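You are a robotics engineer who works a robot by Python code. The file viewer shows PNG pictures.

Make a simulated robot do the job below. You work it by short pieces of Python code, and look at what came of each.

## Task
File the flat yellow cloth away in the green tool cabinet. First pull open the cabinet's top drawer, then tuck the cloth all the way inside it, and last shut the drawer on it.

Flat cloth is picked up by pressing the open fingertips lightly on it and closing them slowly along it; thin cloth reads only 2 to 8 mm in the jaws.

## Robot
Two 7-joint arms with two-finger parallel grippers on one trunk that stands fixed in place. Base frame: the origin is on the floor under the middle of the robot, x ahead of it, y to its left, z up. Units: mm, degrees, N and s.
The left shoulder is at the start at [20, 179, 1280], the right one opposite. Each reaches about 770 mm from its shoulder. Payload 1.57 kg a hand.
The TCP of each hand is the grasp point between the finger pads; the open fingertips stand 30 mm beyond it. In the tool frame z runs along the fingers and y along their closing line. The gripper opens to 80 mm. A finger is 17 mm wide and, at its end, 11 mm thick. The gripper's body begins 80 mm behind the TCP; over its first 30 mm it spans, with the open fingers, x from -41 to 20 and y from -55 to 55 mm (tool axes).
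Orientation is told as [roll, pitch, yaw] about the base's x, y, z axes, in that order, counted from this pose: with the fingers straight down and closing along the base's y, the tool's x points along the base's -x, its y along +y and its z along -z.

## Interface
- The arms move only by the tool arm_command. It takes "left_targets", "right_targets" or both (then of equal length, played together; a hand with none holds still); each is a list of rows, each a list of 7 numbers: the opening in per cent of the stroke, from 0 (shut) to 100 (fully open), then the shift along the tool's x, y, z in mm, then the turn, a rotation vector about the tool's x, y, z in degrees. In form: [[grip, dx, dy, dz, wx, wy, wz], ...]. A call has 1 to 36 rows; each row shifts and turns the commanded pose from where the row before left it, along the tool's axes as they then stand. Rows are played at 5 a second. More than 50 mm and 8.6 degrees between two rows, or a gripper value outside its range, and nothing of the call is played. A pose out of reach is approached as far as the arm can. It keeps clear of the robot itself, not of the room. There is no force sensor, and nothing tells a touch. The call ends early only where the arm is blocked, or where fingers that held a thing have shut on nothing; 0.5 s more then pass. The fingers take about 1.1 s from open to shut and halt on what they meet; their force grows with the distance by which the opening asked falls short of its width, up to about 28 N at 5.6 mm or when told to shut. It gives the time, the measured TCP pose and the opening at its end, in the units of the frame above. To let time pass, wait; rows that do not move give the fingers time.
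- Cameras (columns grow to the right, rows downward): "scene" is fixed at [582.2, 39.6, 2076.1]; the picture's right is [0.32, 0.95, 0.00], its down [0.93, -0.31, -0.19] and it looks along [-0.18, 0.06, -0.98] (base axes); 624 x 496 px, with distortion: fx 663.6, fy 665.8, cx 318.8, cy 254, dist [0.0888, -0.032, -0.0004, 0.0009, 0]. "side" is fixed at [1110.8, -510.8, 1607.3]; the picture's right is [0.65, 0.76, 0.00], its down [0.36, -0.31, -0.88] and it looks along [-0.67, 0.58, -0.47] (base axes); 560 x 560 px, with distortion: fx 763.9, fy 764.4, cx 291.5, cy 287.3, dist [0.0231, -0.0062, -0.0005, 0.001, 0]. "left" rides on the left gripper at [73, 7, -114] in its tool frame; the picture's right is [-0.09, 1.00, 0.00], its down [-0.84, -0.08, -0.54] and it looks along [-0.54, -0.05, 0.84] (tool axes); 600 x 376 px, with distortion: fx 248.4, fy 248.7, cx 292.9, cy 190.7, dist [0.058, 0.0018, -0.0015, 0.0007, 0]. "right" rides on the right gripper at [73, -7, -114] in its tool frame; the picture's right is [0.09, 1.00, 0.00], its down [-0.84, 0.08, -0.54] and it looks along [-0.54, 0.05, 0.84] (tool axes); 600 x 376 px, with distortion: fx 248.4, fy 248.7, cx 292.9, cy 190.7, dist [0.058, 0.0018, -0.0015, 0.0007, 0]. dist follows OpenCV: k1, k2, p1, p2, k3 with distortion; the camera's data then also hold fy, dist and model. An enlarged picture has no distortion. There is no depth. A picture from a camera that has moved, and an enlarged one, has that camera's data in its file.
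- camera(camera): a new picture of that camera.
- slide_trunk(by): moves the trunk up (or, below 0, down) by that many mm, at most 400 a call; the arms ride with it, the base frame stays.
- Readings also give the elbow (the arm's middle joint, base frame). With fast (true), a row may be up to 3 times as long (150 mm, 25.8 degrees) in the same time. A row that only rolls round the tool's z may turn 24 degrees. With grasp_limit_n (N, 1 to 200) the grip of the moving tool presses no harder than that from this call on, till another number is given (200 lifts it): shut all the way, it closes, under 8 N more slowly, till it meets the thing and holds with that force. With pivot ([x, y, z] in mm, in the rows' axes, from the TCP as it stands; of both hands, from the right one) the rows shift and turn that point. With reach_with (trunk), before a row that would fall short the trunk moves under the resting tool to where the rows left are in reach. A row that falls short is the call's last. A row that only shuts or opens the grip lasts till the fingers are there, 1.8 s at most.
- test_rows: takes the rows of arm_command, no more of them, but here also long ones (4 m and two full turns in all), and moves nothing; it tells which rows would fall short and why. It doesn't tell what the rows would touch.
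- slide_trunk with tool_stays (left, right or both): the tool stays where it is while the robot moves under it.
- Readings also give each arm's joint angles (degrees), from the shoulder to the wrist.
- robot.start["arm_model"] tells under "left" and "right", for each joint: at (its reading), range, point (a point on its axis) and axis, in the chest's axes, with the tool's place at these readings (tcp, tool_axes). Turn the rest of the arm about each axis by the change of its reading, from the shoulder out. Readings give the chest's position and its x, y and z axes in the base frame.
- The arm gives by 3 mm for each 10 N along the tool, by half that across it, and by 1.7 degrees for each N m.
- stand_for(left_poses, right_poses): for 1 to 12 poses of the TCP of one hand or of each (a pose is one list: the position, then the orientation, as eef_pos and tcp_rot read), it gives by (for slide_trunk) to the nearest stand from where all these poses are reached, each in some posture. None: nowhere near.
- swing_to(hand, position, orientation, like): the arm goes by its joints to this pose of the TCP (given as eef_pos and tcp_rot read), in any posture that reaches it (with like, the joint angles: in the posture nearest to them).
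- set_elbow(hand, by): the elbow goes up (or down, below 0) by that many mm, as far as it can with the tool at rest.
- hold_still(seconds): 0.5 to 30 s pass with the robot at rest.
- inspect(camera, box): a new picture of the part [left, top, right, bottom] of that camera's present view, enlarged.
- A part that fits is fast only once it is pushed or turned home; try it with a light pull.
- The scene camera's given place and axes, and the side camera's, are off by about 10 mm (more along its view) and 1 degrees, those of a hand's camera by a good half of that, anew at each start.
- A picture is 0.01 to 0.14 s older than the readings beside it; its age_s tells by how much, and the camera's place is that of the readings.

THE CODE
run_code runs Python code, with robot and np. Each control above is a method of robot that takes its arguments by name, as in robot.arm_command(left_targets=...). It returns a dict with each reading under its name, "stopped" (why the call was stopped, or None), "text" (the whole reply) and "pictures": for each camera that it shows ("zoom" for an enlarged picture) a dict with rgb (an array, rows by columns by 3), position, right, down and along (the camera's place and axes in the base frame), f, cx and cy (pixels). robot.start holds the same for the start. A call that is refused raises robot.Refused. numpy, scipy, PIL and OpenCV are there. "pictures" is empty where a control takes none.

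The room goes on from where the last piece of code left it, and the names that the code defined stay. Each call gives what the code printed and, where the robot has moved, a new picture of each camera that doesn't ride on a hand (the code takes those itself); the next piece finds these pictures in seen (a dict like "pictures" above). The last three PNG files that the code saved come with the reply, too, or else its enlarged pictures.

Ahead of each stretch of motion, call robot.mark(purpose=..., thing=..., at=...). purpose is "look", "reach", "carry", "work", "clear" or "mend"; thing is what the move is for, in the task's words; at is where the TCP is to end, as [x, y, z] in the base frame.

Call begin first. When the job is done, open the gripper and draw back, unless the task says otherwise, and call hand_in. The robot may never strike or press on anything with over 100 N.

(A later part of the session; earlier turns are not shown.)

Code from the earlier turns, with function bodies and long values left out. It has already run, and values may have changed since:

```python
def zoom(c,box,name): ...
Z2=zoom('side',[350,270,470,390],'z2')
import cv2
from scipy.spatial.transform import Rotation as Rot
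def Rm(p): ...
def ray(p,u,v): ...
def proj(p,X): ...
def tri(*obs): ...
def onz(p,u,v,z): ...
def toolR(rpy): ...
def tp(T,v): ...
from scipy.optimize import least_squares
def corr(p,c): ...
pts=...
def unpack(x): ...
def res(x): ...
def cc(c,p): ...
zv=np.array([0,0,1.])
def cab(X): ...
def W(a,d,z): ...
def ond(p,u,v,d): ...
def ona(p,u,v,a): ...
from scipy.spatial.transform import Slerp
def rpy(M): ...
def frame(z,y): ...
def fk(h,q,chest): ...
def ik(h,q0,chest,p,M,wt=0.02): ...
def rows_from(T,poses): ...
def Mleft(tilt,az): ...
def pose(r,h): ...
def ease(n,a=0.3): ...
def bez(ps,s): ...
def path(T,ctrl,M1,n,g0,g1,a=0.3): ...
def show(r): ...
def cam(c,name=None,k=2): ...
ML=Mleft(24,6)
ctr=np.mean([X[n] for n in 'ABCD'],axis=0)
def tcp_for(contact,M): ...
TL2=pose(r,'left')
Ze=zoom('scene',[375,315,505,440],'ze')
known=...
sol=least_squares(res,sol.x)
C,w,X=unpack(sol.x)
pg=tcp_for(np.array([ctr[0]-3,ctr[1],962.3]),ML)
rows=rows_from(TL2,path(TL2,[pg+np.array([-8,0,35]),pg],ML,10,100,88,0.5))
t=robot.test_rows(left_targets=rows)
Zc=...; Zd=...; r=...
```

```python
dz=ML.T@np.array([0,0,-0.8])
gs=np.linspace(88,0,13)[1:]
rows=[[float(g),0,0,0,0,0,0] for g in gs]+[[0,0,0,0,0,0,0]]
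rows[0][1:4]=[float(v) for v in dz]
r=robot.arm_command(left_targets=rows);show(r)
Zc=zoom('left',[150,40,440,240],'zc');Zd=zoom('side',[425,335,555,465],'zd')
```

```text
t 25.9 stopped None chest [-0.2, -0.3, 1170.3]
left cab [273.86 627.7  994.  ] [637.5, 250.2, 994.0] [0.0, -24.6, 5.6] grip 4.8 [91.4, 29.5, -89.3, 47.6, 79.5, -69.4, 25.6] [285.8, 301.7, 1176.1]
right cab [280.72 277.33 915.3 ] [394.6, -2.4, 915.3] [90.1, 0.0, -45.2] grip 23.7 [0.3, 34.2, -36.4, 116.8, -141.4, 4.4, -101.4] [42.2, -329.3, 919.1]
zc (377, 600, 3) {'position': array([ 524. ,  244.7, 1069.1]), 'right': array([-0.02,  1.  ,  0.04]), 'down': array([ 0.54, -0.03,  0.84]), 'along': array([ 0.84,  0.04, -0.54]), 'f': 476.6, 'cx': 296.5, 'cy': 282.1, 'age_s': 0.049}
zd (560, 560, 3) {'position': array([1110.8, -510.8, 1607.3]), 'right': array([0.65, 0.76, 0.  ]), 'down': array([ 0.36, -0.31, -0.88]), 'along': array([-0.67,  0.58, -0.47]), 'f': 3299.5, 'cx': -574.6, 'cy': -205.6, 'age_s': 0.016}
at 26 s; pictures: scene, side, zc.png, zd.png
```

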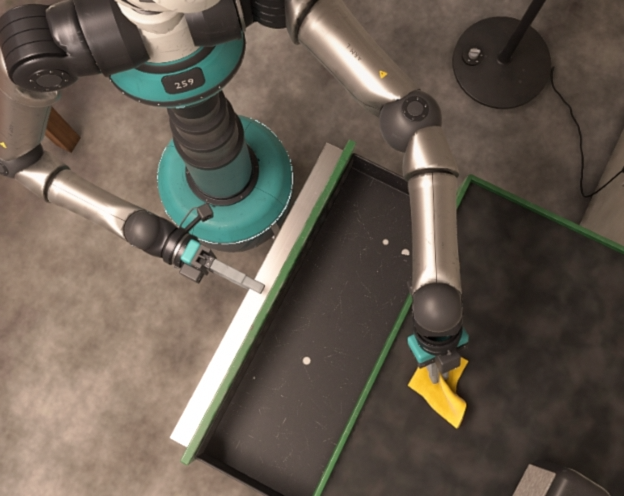

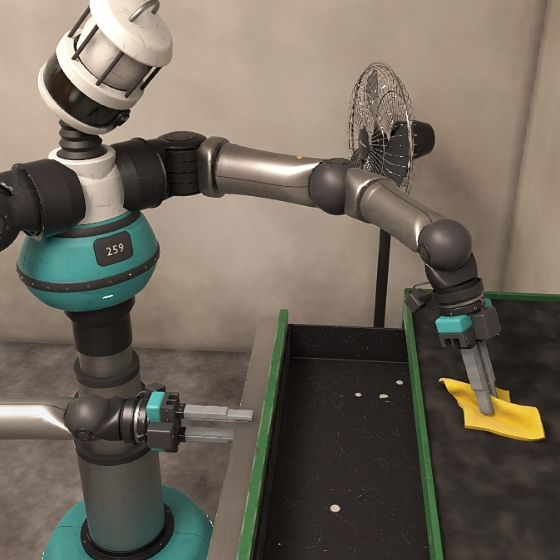

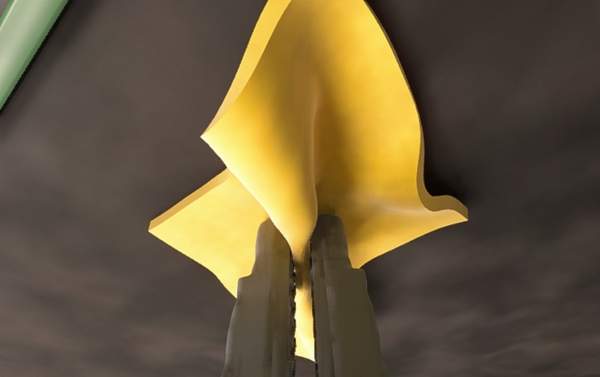

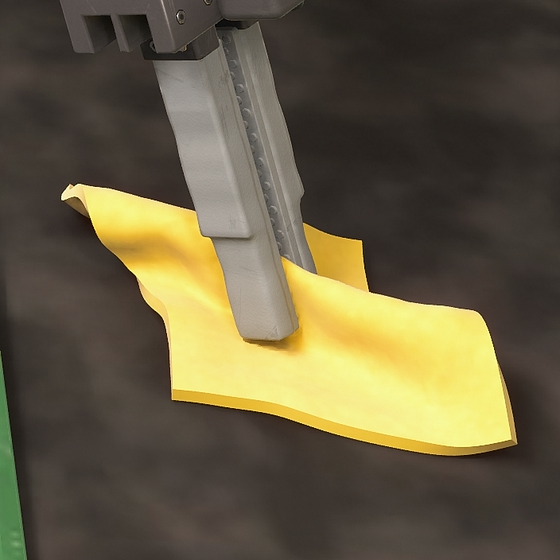

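```python
T=pose(r,'left')
MP=Mleft(15,-15)
pp=tcp_for(W(240,438,847),MP)
ctrl=[T[0],T[0]+np.array([-5,0,130]),W(250,490,1130),pp+np.array([-10,-10,230]),pp]
ss=np.linspace(0,1,400);B=np.array([bez(ctrl,s) for s in ss]);Ln=np.r_[0,np.cumsum(np.linalg.norm(np.diff(B,axis=0),axis=1))]
sl=Slerp([0,1],Rot.from_matrix([T[1],MP]))
ps=[]
for u in ease(24,0.35):
    s=np.interp(u*Ln[-1],Ln,ss);k=np.clip((u-0.05)/0.65,0,1);k=k*k*(3-2*k)
    ps.append((0,bez(ctrl,s),sl(k).as_matrix()))
for g,p_,M_ in ps: print(cab(tp((p_,M_),[8,0,30])).round(0),'cam',cab(tp((p_,M_),[73,7,-114])).round(0),'body',cab(tp((p_,M_),[-41,55,-80])).round(0),cab(tp((p_,M_),[20,-55,-80])).round(0))
rows=rows_from(T,ps)
print(robot.test_rows(left_targets=rows)['text'])
```

```text
[277. 632. 966.] cam [ 196.  544. 1070.] body [ 234.  666. 1086.] [ 284.  553. 1061.]
[277. 631. 972.] cam [ 196.  544. 1076.] body [ 234.  665. 1093.] [ 283.  553. 1067.]
[276. 630. 983.] cam [ 195.  542. 1087.] body [ 233.  664. 1104.] [ 283.  551. 1078.]
[276. 627. 998.] cam [ 195.  539. 1102.] body [ 233.  661. 1118.] [ 282.  548. 1093.]
[ 274.  621. 1014.] cam [ 193.  534. 1119.] body [ 232.  655. 1135.] [ 280.  542. 1110.]
[ 272.  610. 1032.] cam [ 190.  526. 1138.] body [ 231.  646. 1153.] [ 277.  532. 1128.]
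[ 269.  594. 1048.] cam [ 185.  514. 1156.] body [ 231.  633. 1169.] [ 273.  517. 1145.]
[ 266.  574. 1061.] cam [ 180.  498. 1171.] body [ 230.  616. 1182.] [ 268.  498. 1158.]
[ 261.  551. 1069.] cam [ 175.  480. 1180.] body [ 230.  596. 1189.] [ 262.  476. 1167.]
[ 257.  527. 1070.] cam [ 169.  462. 1184.] body [ 230.  574. 1190.] [ 256.  453. 1169.]
[ 253.  503. 1064.] cam [ 164.  444. 1181.] body [ 230.  553. 1184.] [ 250.  431. 1165.]
[ 249.  482. 1052.] cam [ 160.  428. 1170.] body [ 230.  535. 1172.] [ 245.  412. 1153.]
[ 246.  466. 1034.] cam [ 156.  416. 1154.] body [ 231.  521. 1153.] [ 241.  396. 1136.]
[ 244.  454. 1013.] cam [ 154.  408. 1134.] body [ 231.  510. 1132.] [ 237.  386. 1115.]
[243. 446. 990.] cam [ 152.  402. 1112.] body [ 231.  503. 1109.] [ 235.  378. 1093.]
[242. 441. 966.] cam [ 151.  397. 1089.] body [ 230.  498. 1085.] [ 234.  373. 1069.]
[241. 438. 943.] cam [ 151.  394. 1065.] body [ 230.  495. 1062.] [ 234.  371. 1046.]
[240. 437. 920.] cam [ 150.  393. 1042.] body [ 229.  494. 1039.] [ 233.  369. 1023.]
[240. 436. 899.] cam [ 150.  392. 1022.] body [ 229.  493. 1018.] [ 233.  369. 1003.]
[240. 437. 881.] cam [ 150.  393. 1004.] body [ 229.  494. 1000.] [233. 369. 985.]
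[240. 437. 867.] cam [150. 393. 989.] body [229. 494. 986.] [233. 369. 970.]
[240. 437. 856.] cam [150. 394. 978.] body [229. 495. 975.] [233. 370. 959.]
[240. 438. 849.] cam [150. 394. 971.] body [229. 495. 968.] [233. 370. 952.]
[240. 438. 847.] cam [150. 394. 969.] body [229. 495. 966.] [233. 370. 950.]
every row is in reach
at 26 s; pictures: scene, side
```

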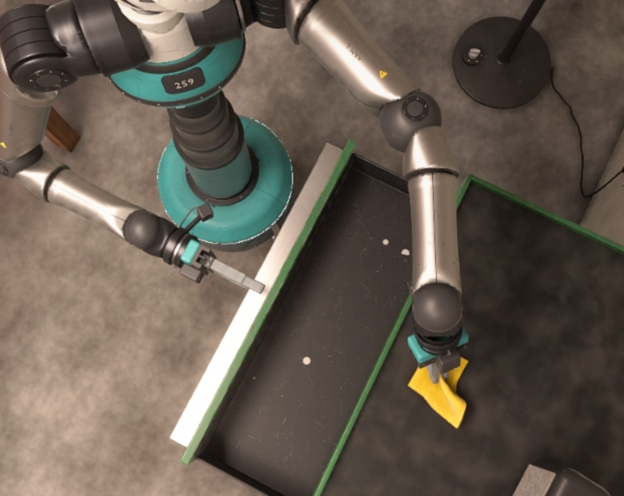

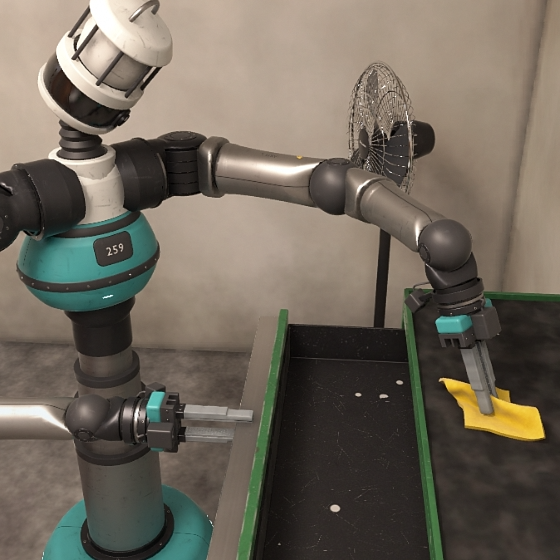

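```python
robot.mark(purpose='carry',thing='the flat yellow cloth',at=[float(v) for v in pp])
r=robot.arm_command(left_targets=rows);show(r)
PL=cam('left');Zd=zoom('side',[250,330,450,530],'zd')
```

```text
t 31.1 stopped None chest [-0.9, -0.2, 1170.9]
left cab [240.06 438.34 877.4 ] [479.7, 140.2, 877.4] [0.1, -14.9, -14.7] grip 4.7 [82.1, 41.9, -96.3, 95.6, 72.6, -67.9, 43.0] [252.0, 354.4, 1134.5]
right cab [280.65 277.26 915.3 ] [394.5, -2.4, 915.3] [90.1, 0.0, -45.2] grip 23.7 [0.3, 34.2, -36.6, 116.6, -141.4, 4.2, -101.4] [43.5, -331.6, 921.3]
zd (560, 560, 3) {'position': array([1110.8, -510.8, 1607.3]), 'right': array([0.65, 0.76, 0.  ]), 'down': array([ 0.36, -0.31, -0.88]), 'along': array([-0.67,  0.58, -0.47]), 'f': 2141.2, 'cx': 116.4, 'cy': -119.2, 'age_s': 0.018}
at 31 s; pictures: scene, side, left.png, zd.png
```

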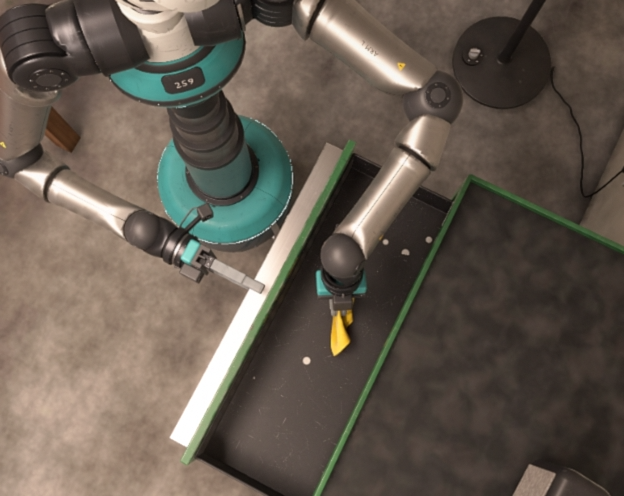

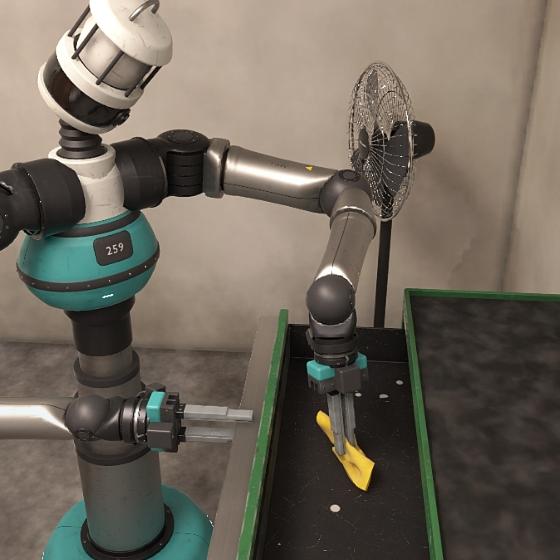

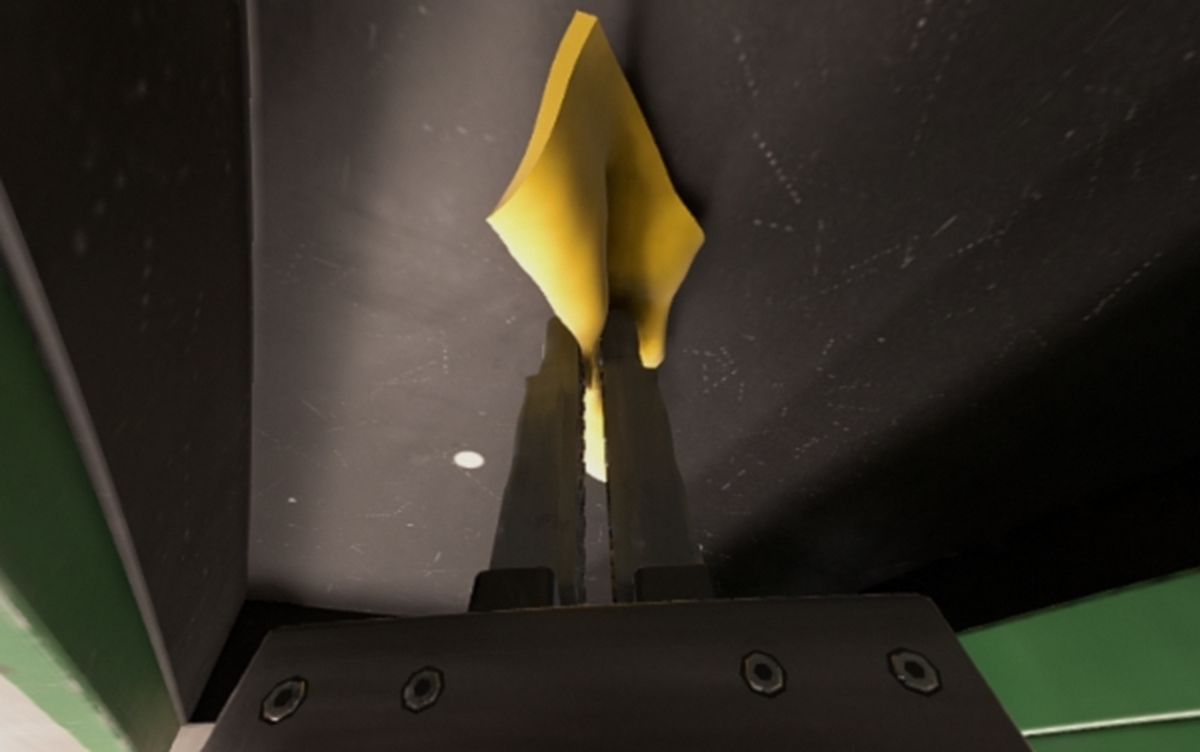

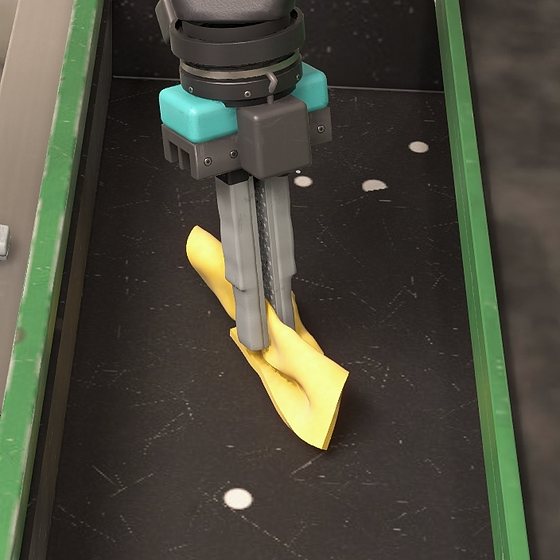

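```python
T=pose(r,'left')
pe=W(140,420,1080)
ps=[(15,T[0],T[1]),(32,T[0]+1*zv,T[1]),(50,T[0]+3*zv,T[1])]
ps+=[(min(100,68+18*i),p_,M_) for i,(g,p_,M_) in enumerate(path((T[0]+3*zv,T[1]),[T[0]+150*zv,pe],T[1],12,0,0,0.4))]
rows=rows_from(T,ps)
t=robot.test_rows(left_targets=rows);print(t['text'])
if 'short' not in t['text']:
    robot.mark(purpose='clear',thing='the flat yellow cloth',at=[float(v) for v in pe])
    r=robot.arm_command(left_targets=rows);show(r)
    PL=cam('left');Zd=zoom('side',[250,360,450,560],'zd');Ze=zoom('scene',[250,240,430,385],'ze')
```

```text
every row is in reach
t 34.9 stopped None chest [-0.6, 0.8, 1168.5]
left cab [ 141.92  420.23 1080.8 ] [397.5, 196.8, 1080.8] [0.1, -14.8, -14.7] grip 79.8 [105.3, 60.0, -85.3, 115.8, 95.0, -91.7, 41.9] [181.9, 418.8, 1212.3]
right cab [280.65 277.26 915.3 ] [394.5, -2.4, 915.3] [90.1, 0.0, -45.2] grip 23.7 [0.3, 34.2, -36.4, 116.9, -141.4, 4.5, -101.4] [45.2, -330.0, 919.5]
zd (560, 560, 3) {'position': array([1110.8, -510.8, 1607.3]), 'right': array([0.65, 0.76, 0.  ]), 'down': array([ 0.36, -0.31, -0.88]), 'along': array([-0.67,  0.58, -0.47]), 'f': 2141.2, 'cx': 116.4, 'cy': -202.9, 'age_s': 0.025}
ze (497, 624, 3) {'position': array([ 582.2,   39.6, 2076.1]), 'right': array([0.32, 0.95, 0.  ]), 'down': array([ 0.93, -0.31, -0.19]), 'along': array([-0.18,  0.06, -0.98]), 'f': 2288.2, 'cx': 239.3, 'cy': 47.9, 'age_s': 0.012}
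at 35 s; pictures: scene, side, left.png, zd.png, ze.png
```

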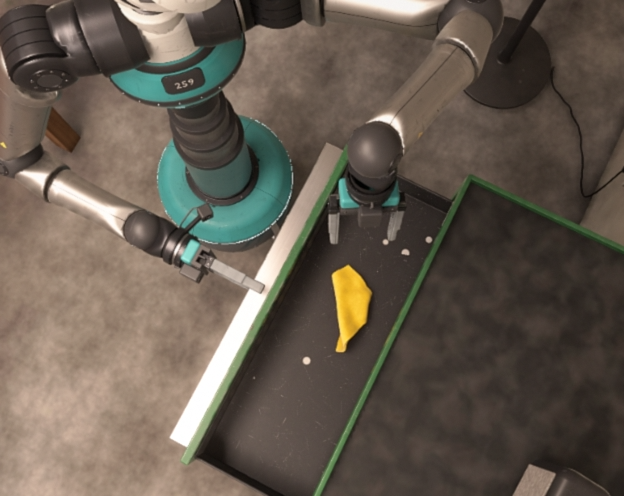

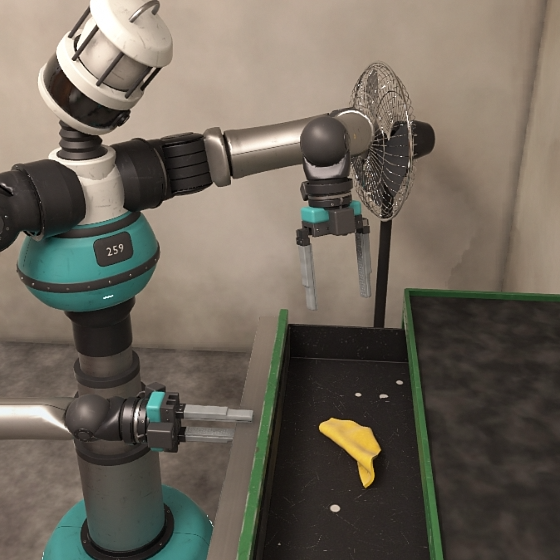

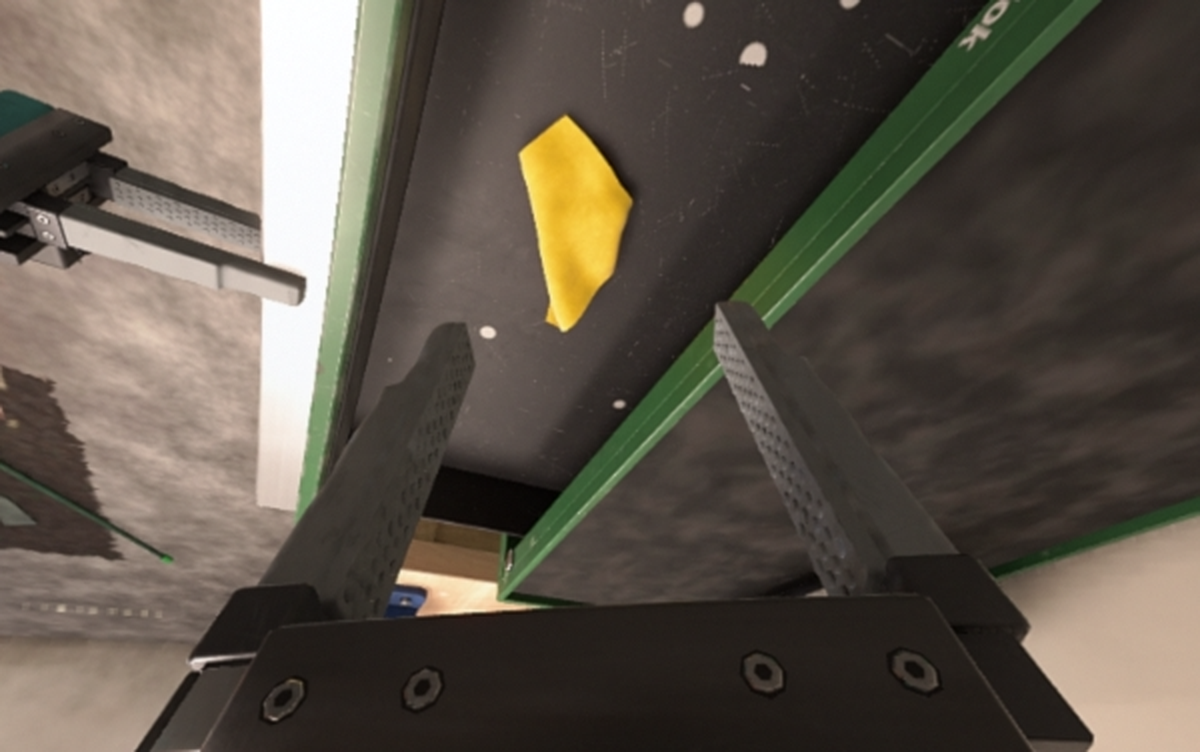

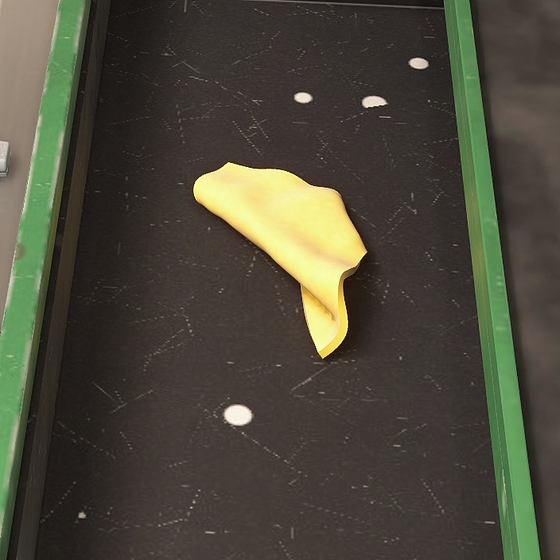

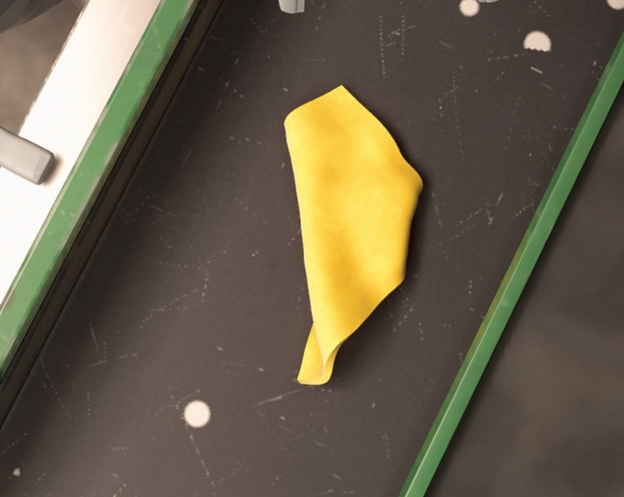

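```python
print('cloth high point',cab(tri((cc('side',Zd),342,273),(cc('scene',Ze),328,356))[0]))
s=np.r_[0,ease(20,0.4)]*222.5
rows=[[0,0,0,float(d),0,0,0] for d in np.diff(s)]
t=robot.test_rows(right_targets=rows);print(t['text'])
if 'short' not in t['text']:
    robot.mark(purpose='work',thing="the cabinet's top drawer",at=[float(v) for v in W(282,499,916)])
    r=robot.arm_command(right_targets=rows);show(r)
    PL=cam('left');Za=zoom('scene',[400,160,500,260],'za');Zb=zoom('side',[350,270,470,390],'zb')
```

```text
cloth high point [299.78 478.19 884.68]
every row is in reach
t 39.1 stopped None chest [-0.4, -1.2, 1168.2]
left cab [ 140.43  418.75 1080.  ] [395.4, 196.8, 1080.0] [0.1, -14.9, -14.7] grip 79.8 [105.4, 60.1, -85.3, 115.8, 95.0, -91.8, 41.8] [181.9, 418.8, 1212.3]
right cab [281.5  498.16 915.4 ] [551.3, 153.2, 915.4] [90.4, 0.0, -45.2] grip 23.7 [35.6, 3.5, -52.3, 67.8, -138.2, -1.2, -102.3] [205.4, -172.1, 942.0]
za (497, 624, 3) {'position': array([ 582.2,   39.6, 2076.1]), 'right': array([0.32, 0.95, 0.  ]), 'down': array([ 0.93, -0.31, -0.19]), 'along': array([-0.18,  0.06, -0.98]), 'f': 3317.4, 'cx': -340.1, 'cy': 466.8, 'age_s': 0.018}
zb (560, 560, 3) {'position': array([1110.8, -510.8, 1607.3]), 'right': array([0.65, 0.76, 0.  ]), 'down': array([ 0.36, -0.31, -0.88]), 'along': array([-0.67,  0.58, -0.47]), 'f': 3571.2, 'cx': -273.1, 'cy': 80.5, 'age_s': 0.03}
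at 39 s; pictures: scene, side, left.png, za.png, zb.png
```

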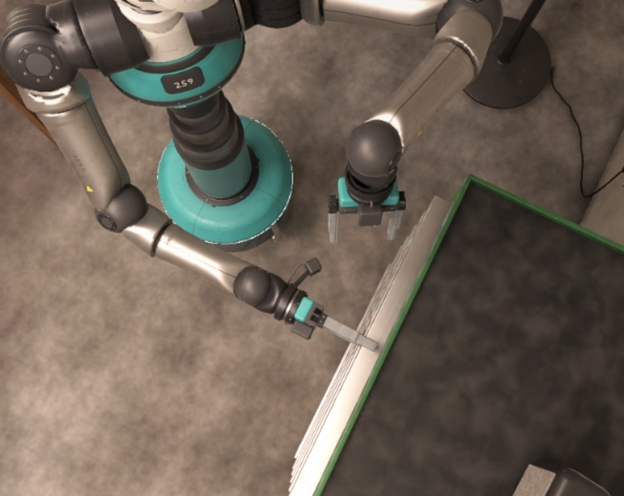

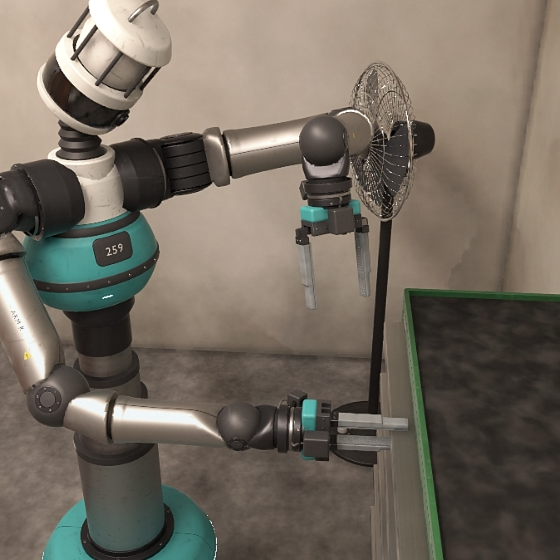

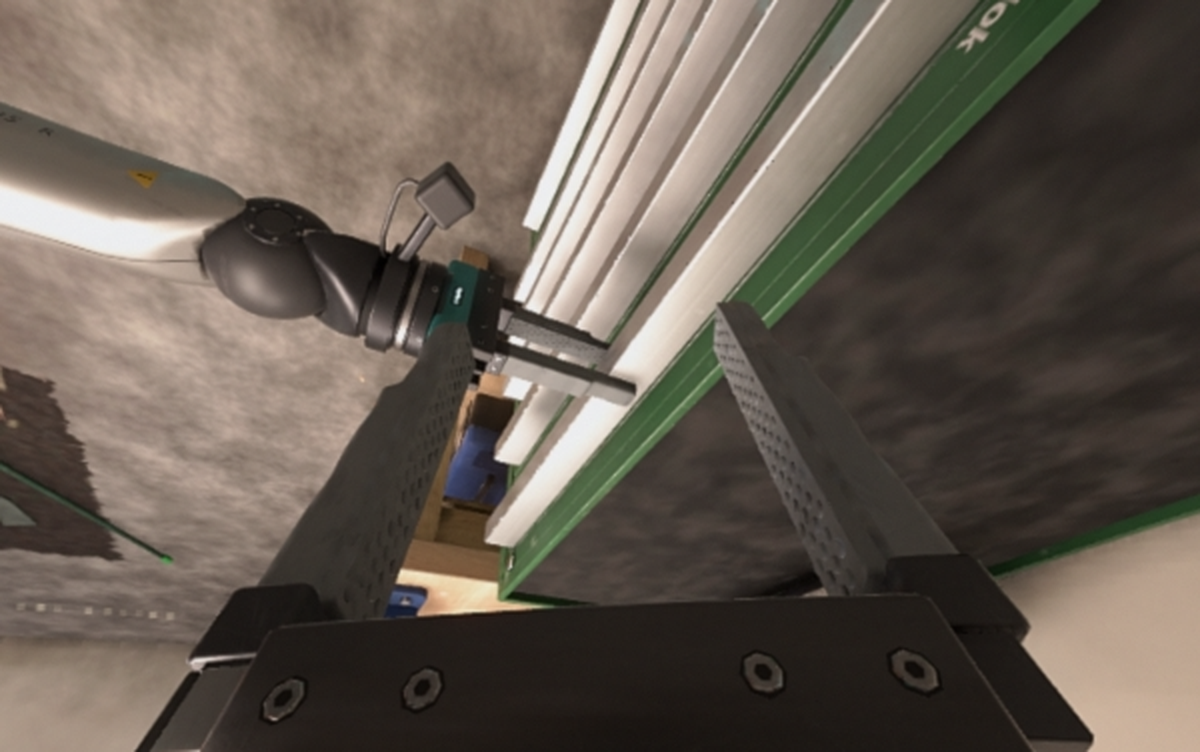

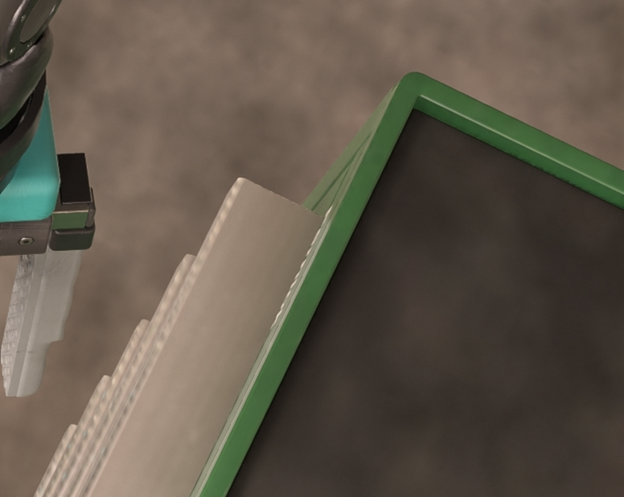

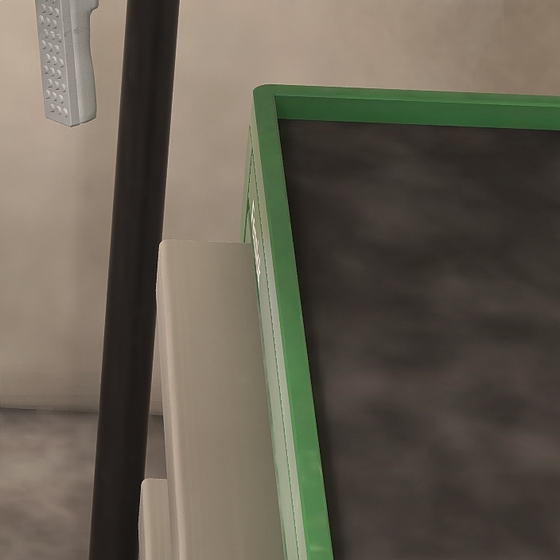

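```python
s=np.r_[0,ease(9,0.45)]*130
rows=[[65,0,0,0,0,0,0]]+[[min(100,80+15*i),0,0,-float(d),0,0,0] for i,d in enumerate(np.diff(s))]
robot.mark(purpose='clear',thing="the cabinet's top drawer",at=[float(v) for v in W(282,369,916)])
r=robot.arm_command(right_targets=rows);show(r)
PR=cam('right');PL=cam('left');Zb=zoom('side',[350,270,470,390],'zb')
g=lambda z:cv2.cvtColor(z['rgb'],cv2.COLOR_RGB2GRAY).astype(np.float32)
m=cv2.matchTemplate(g(Zb)[215:300,140:215],g(Z2)[230:285,155:200],cv2.TM_CCOEFF_NORMED);print('pull shift px',np.array(cv2.minMaxLoc(m)[3])-15)
```

```text
t 41.9 stopped None chest [-0.4, 0.4, 1169.6]
left cab [ 140.15  419.88 1080.5 ] [396.0, 197.8, 1080.5] [0.0, -14.8, -14.7] grip 79.8 [105.4, 60.1, -85.2, 115.7, 95.1, -91.8, 41.8] [181.9, 418.8, 1212.3]
right cab [283.13 371.09 914.3 ] [462.6, 62.2, 914.3] [89.7, 0.2, -45.1] grip 80.0 [13.6, 19.5, -40.7, 101.4, -141.7, 9.1, -104.0] [107.5, -255.7, 898.5]
zb (560, 560, 3) {'position': array([1110.8, -510.8, 1607.3]), 'right': array([0.65, 0.76, 0.  ]), 'down': array([ 0.36, -0.31, -0.88]), 'along': array([-0.67,  0.58, -0.47]), 'f': 3571.2, 'cx': -273.1, 'cy': 80.5, 'age_s': 0.023}
pull shift px [0 0]
at 42 s; pictures: scene, side, right.png, left.png, zb.png
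```

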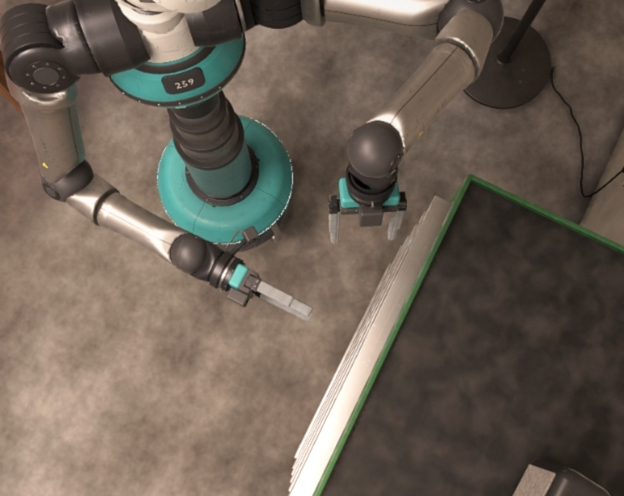

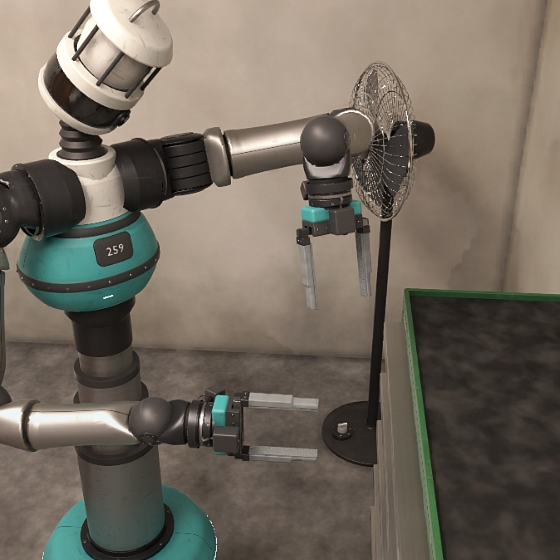

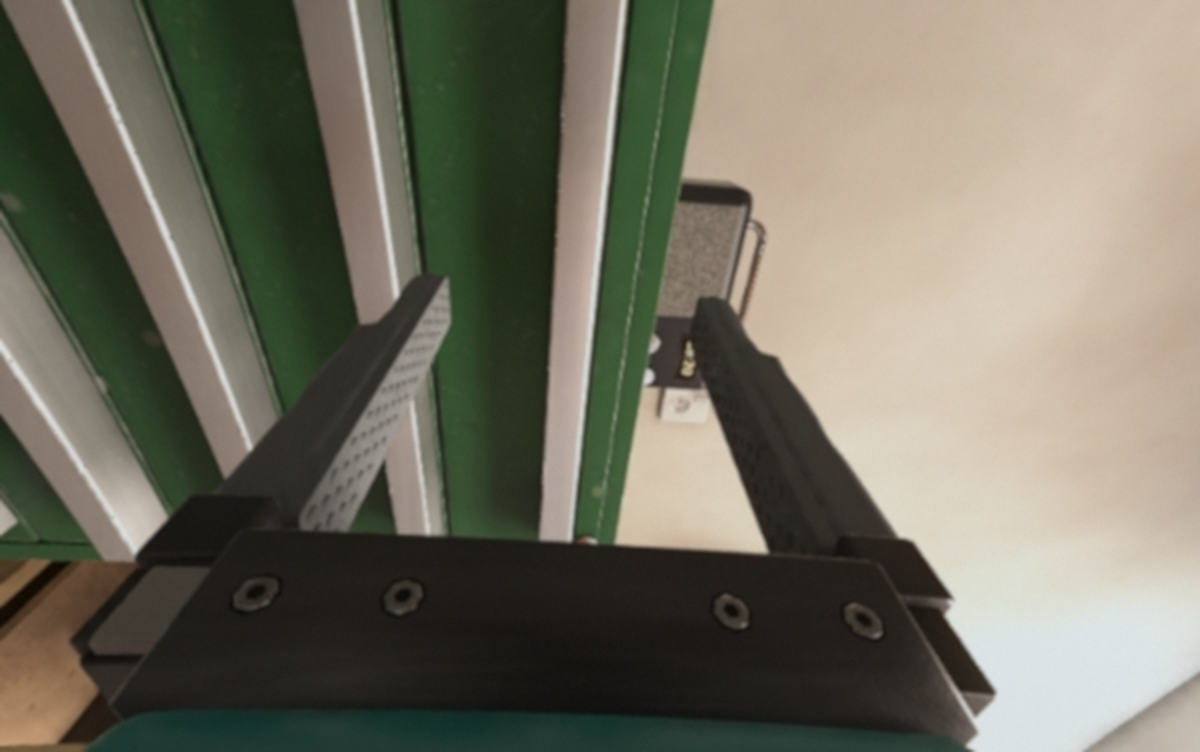

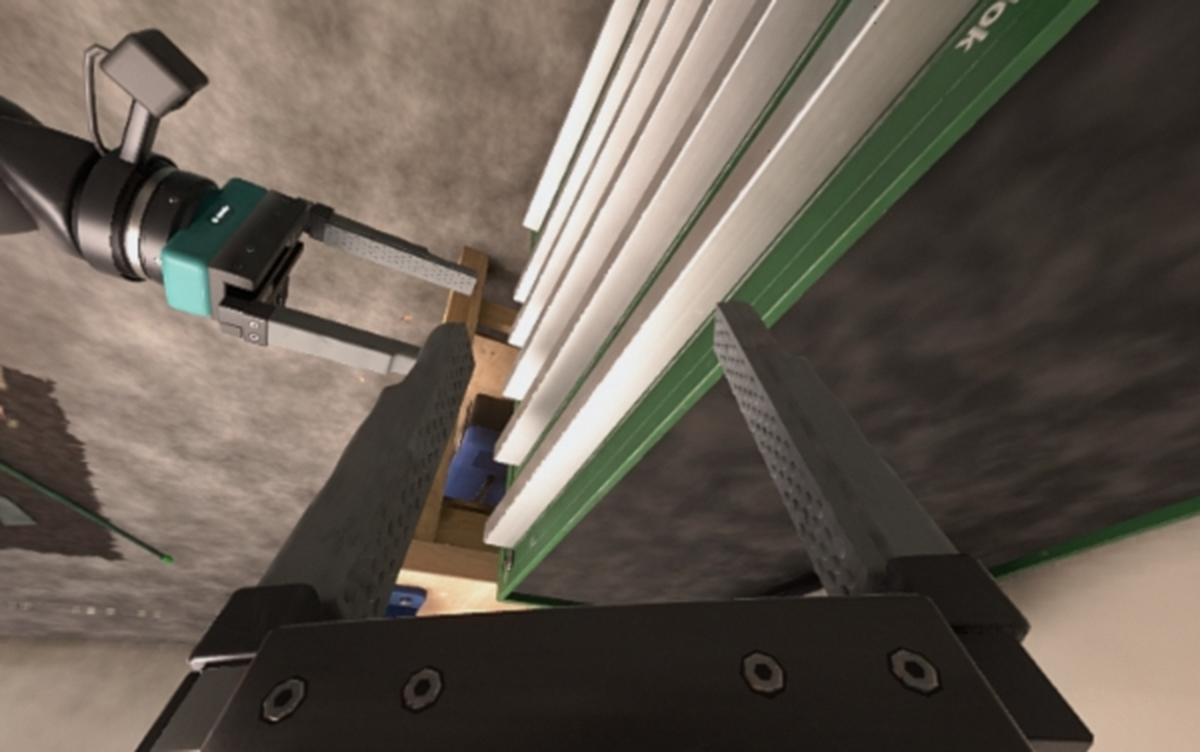

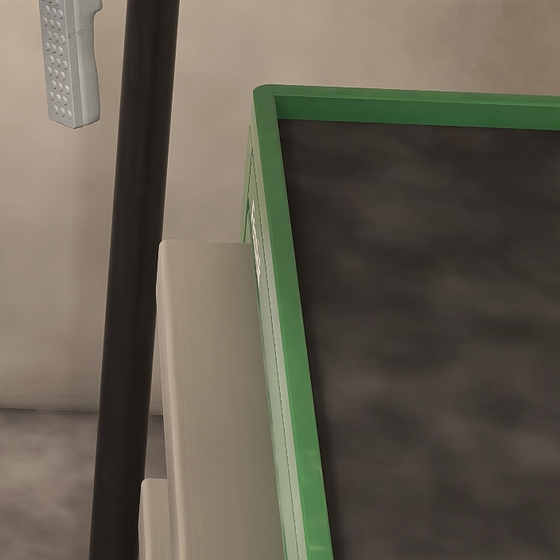

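Request:
hand_in()

```text
Handed in.
```

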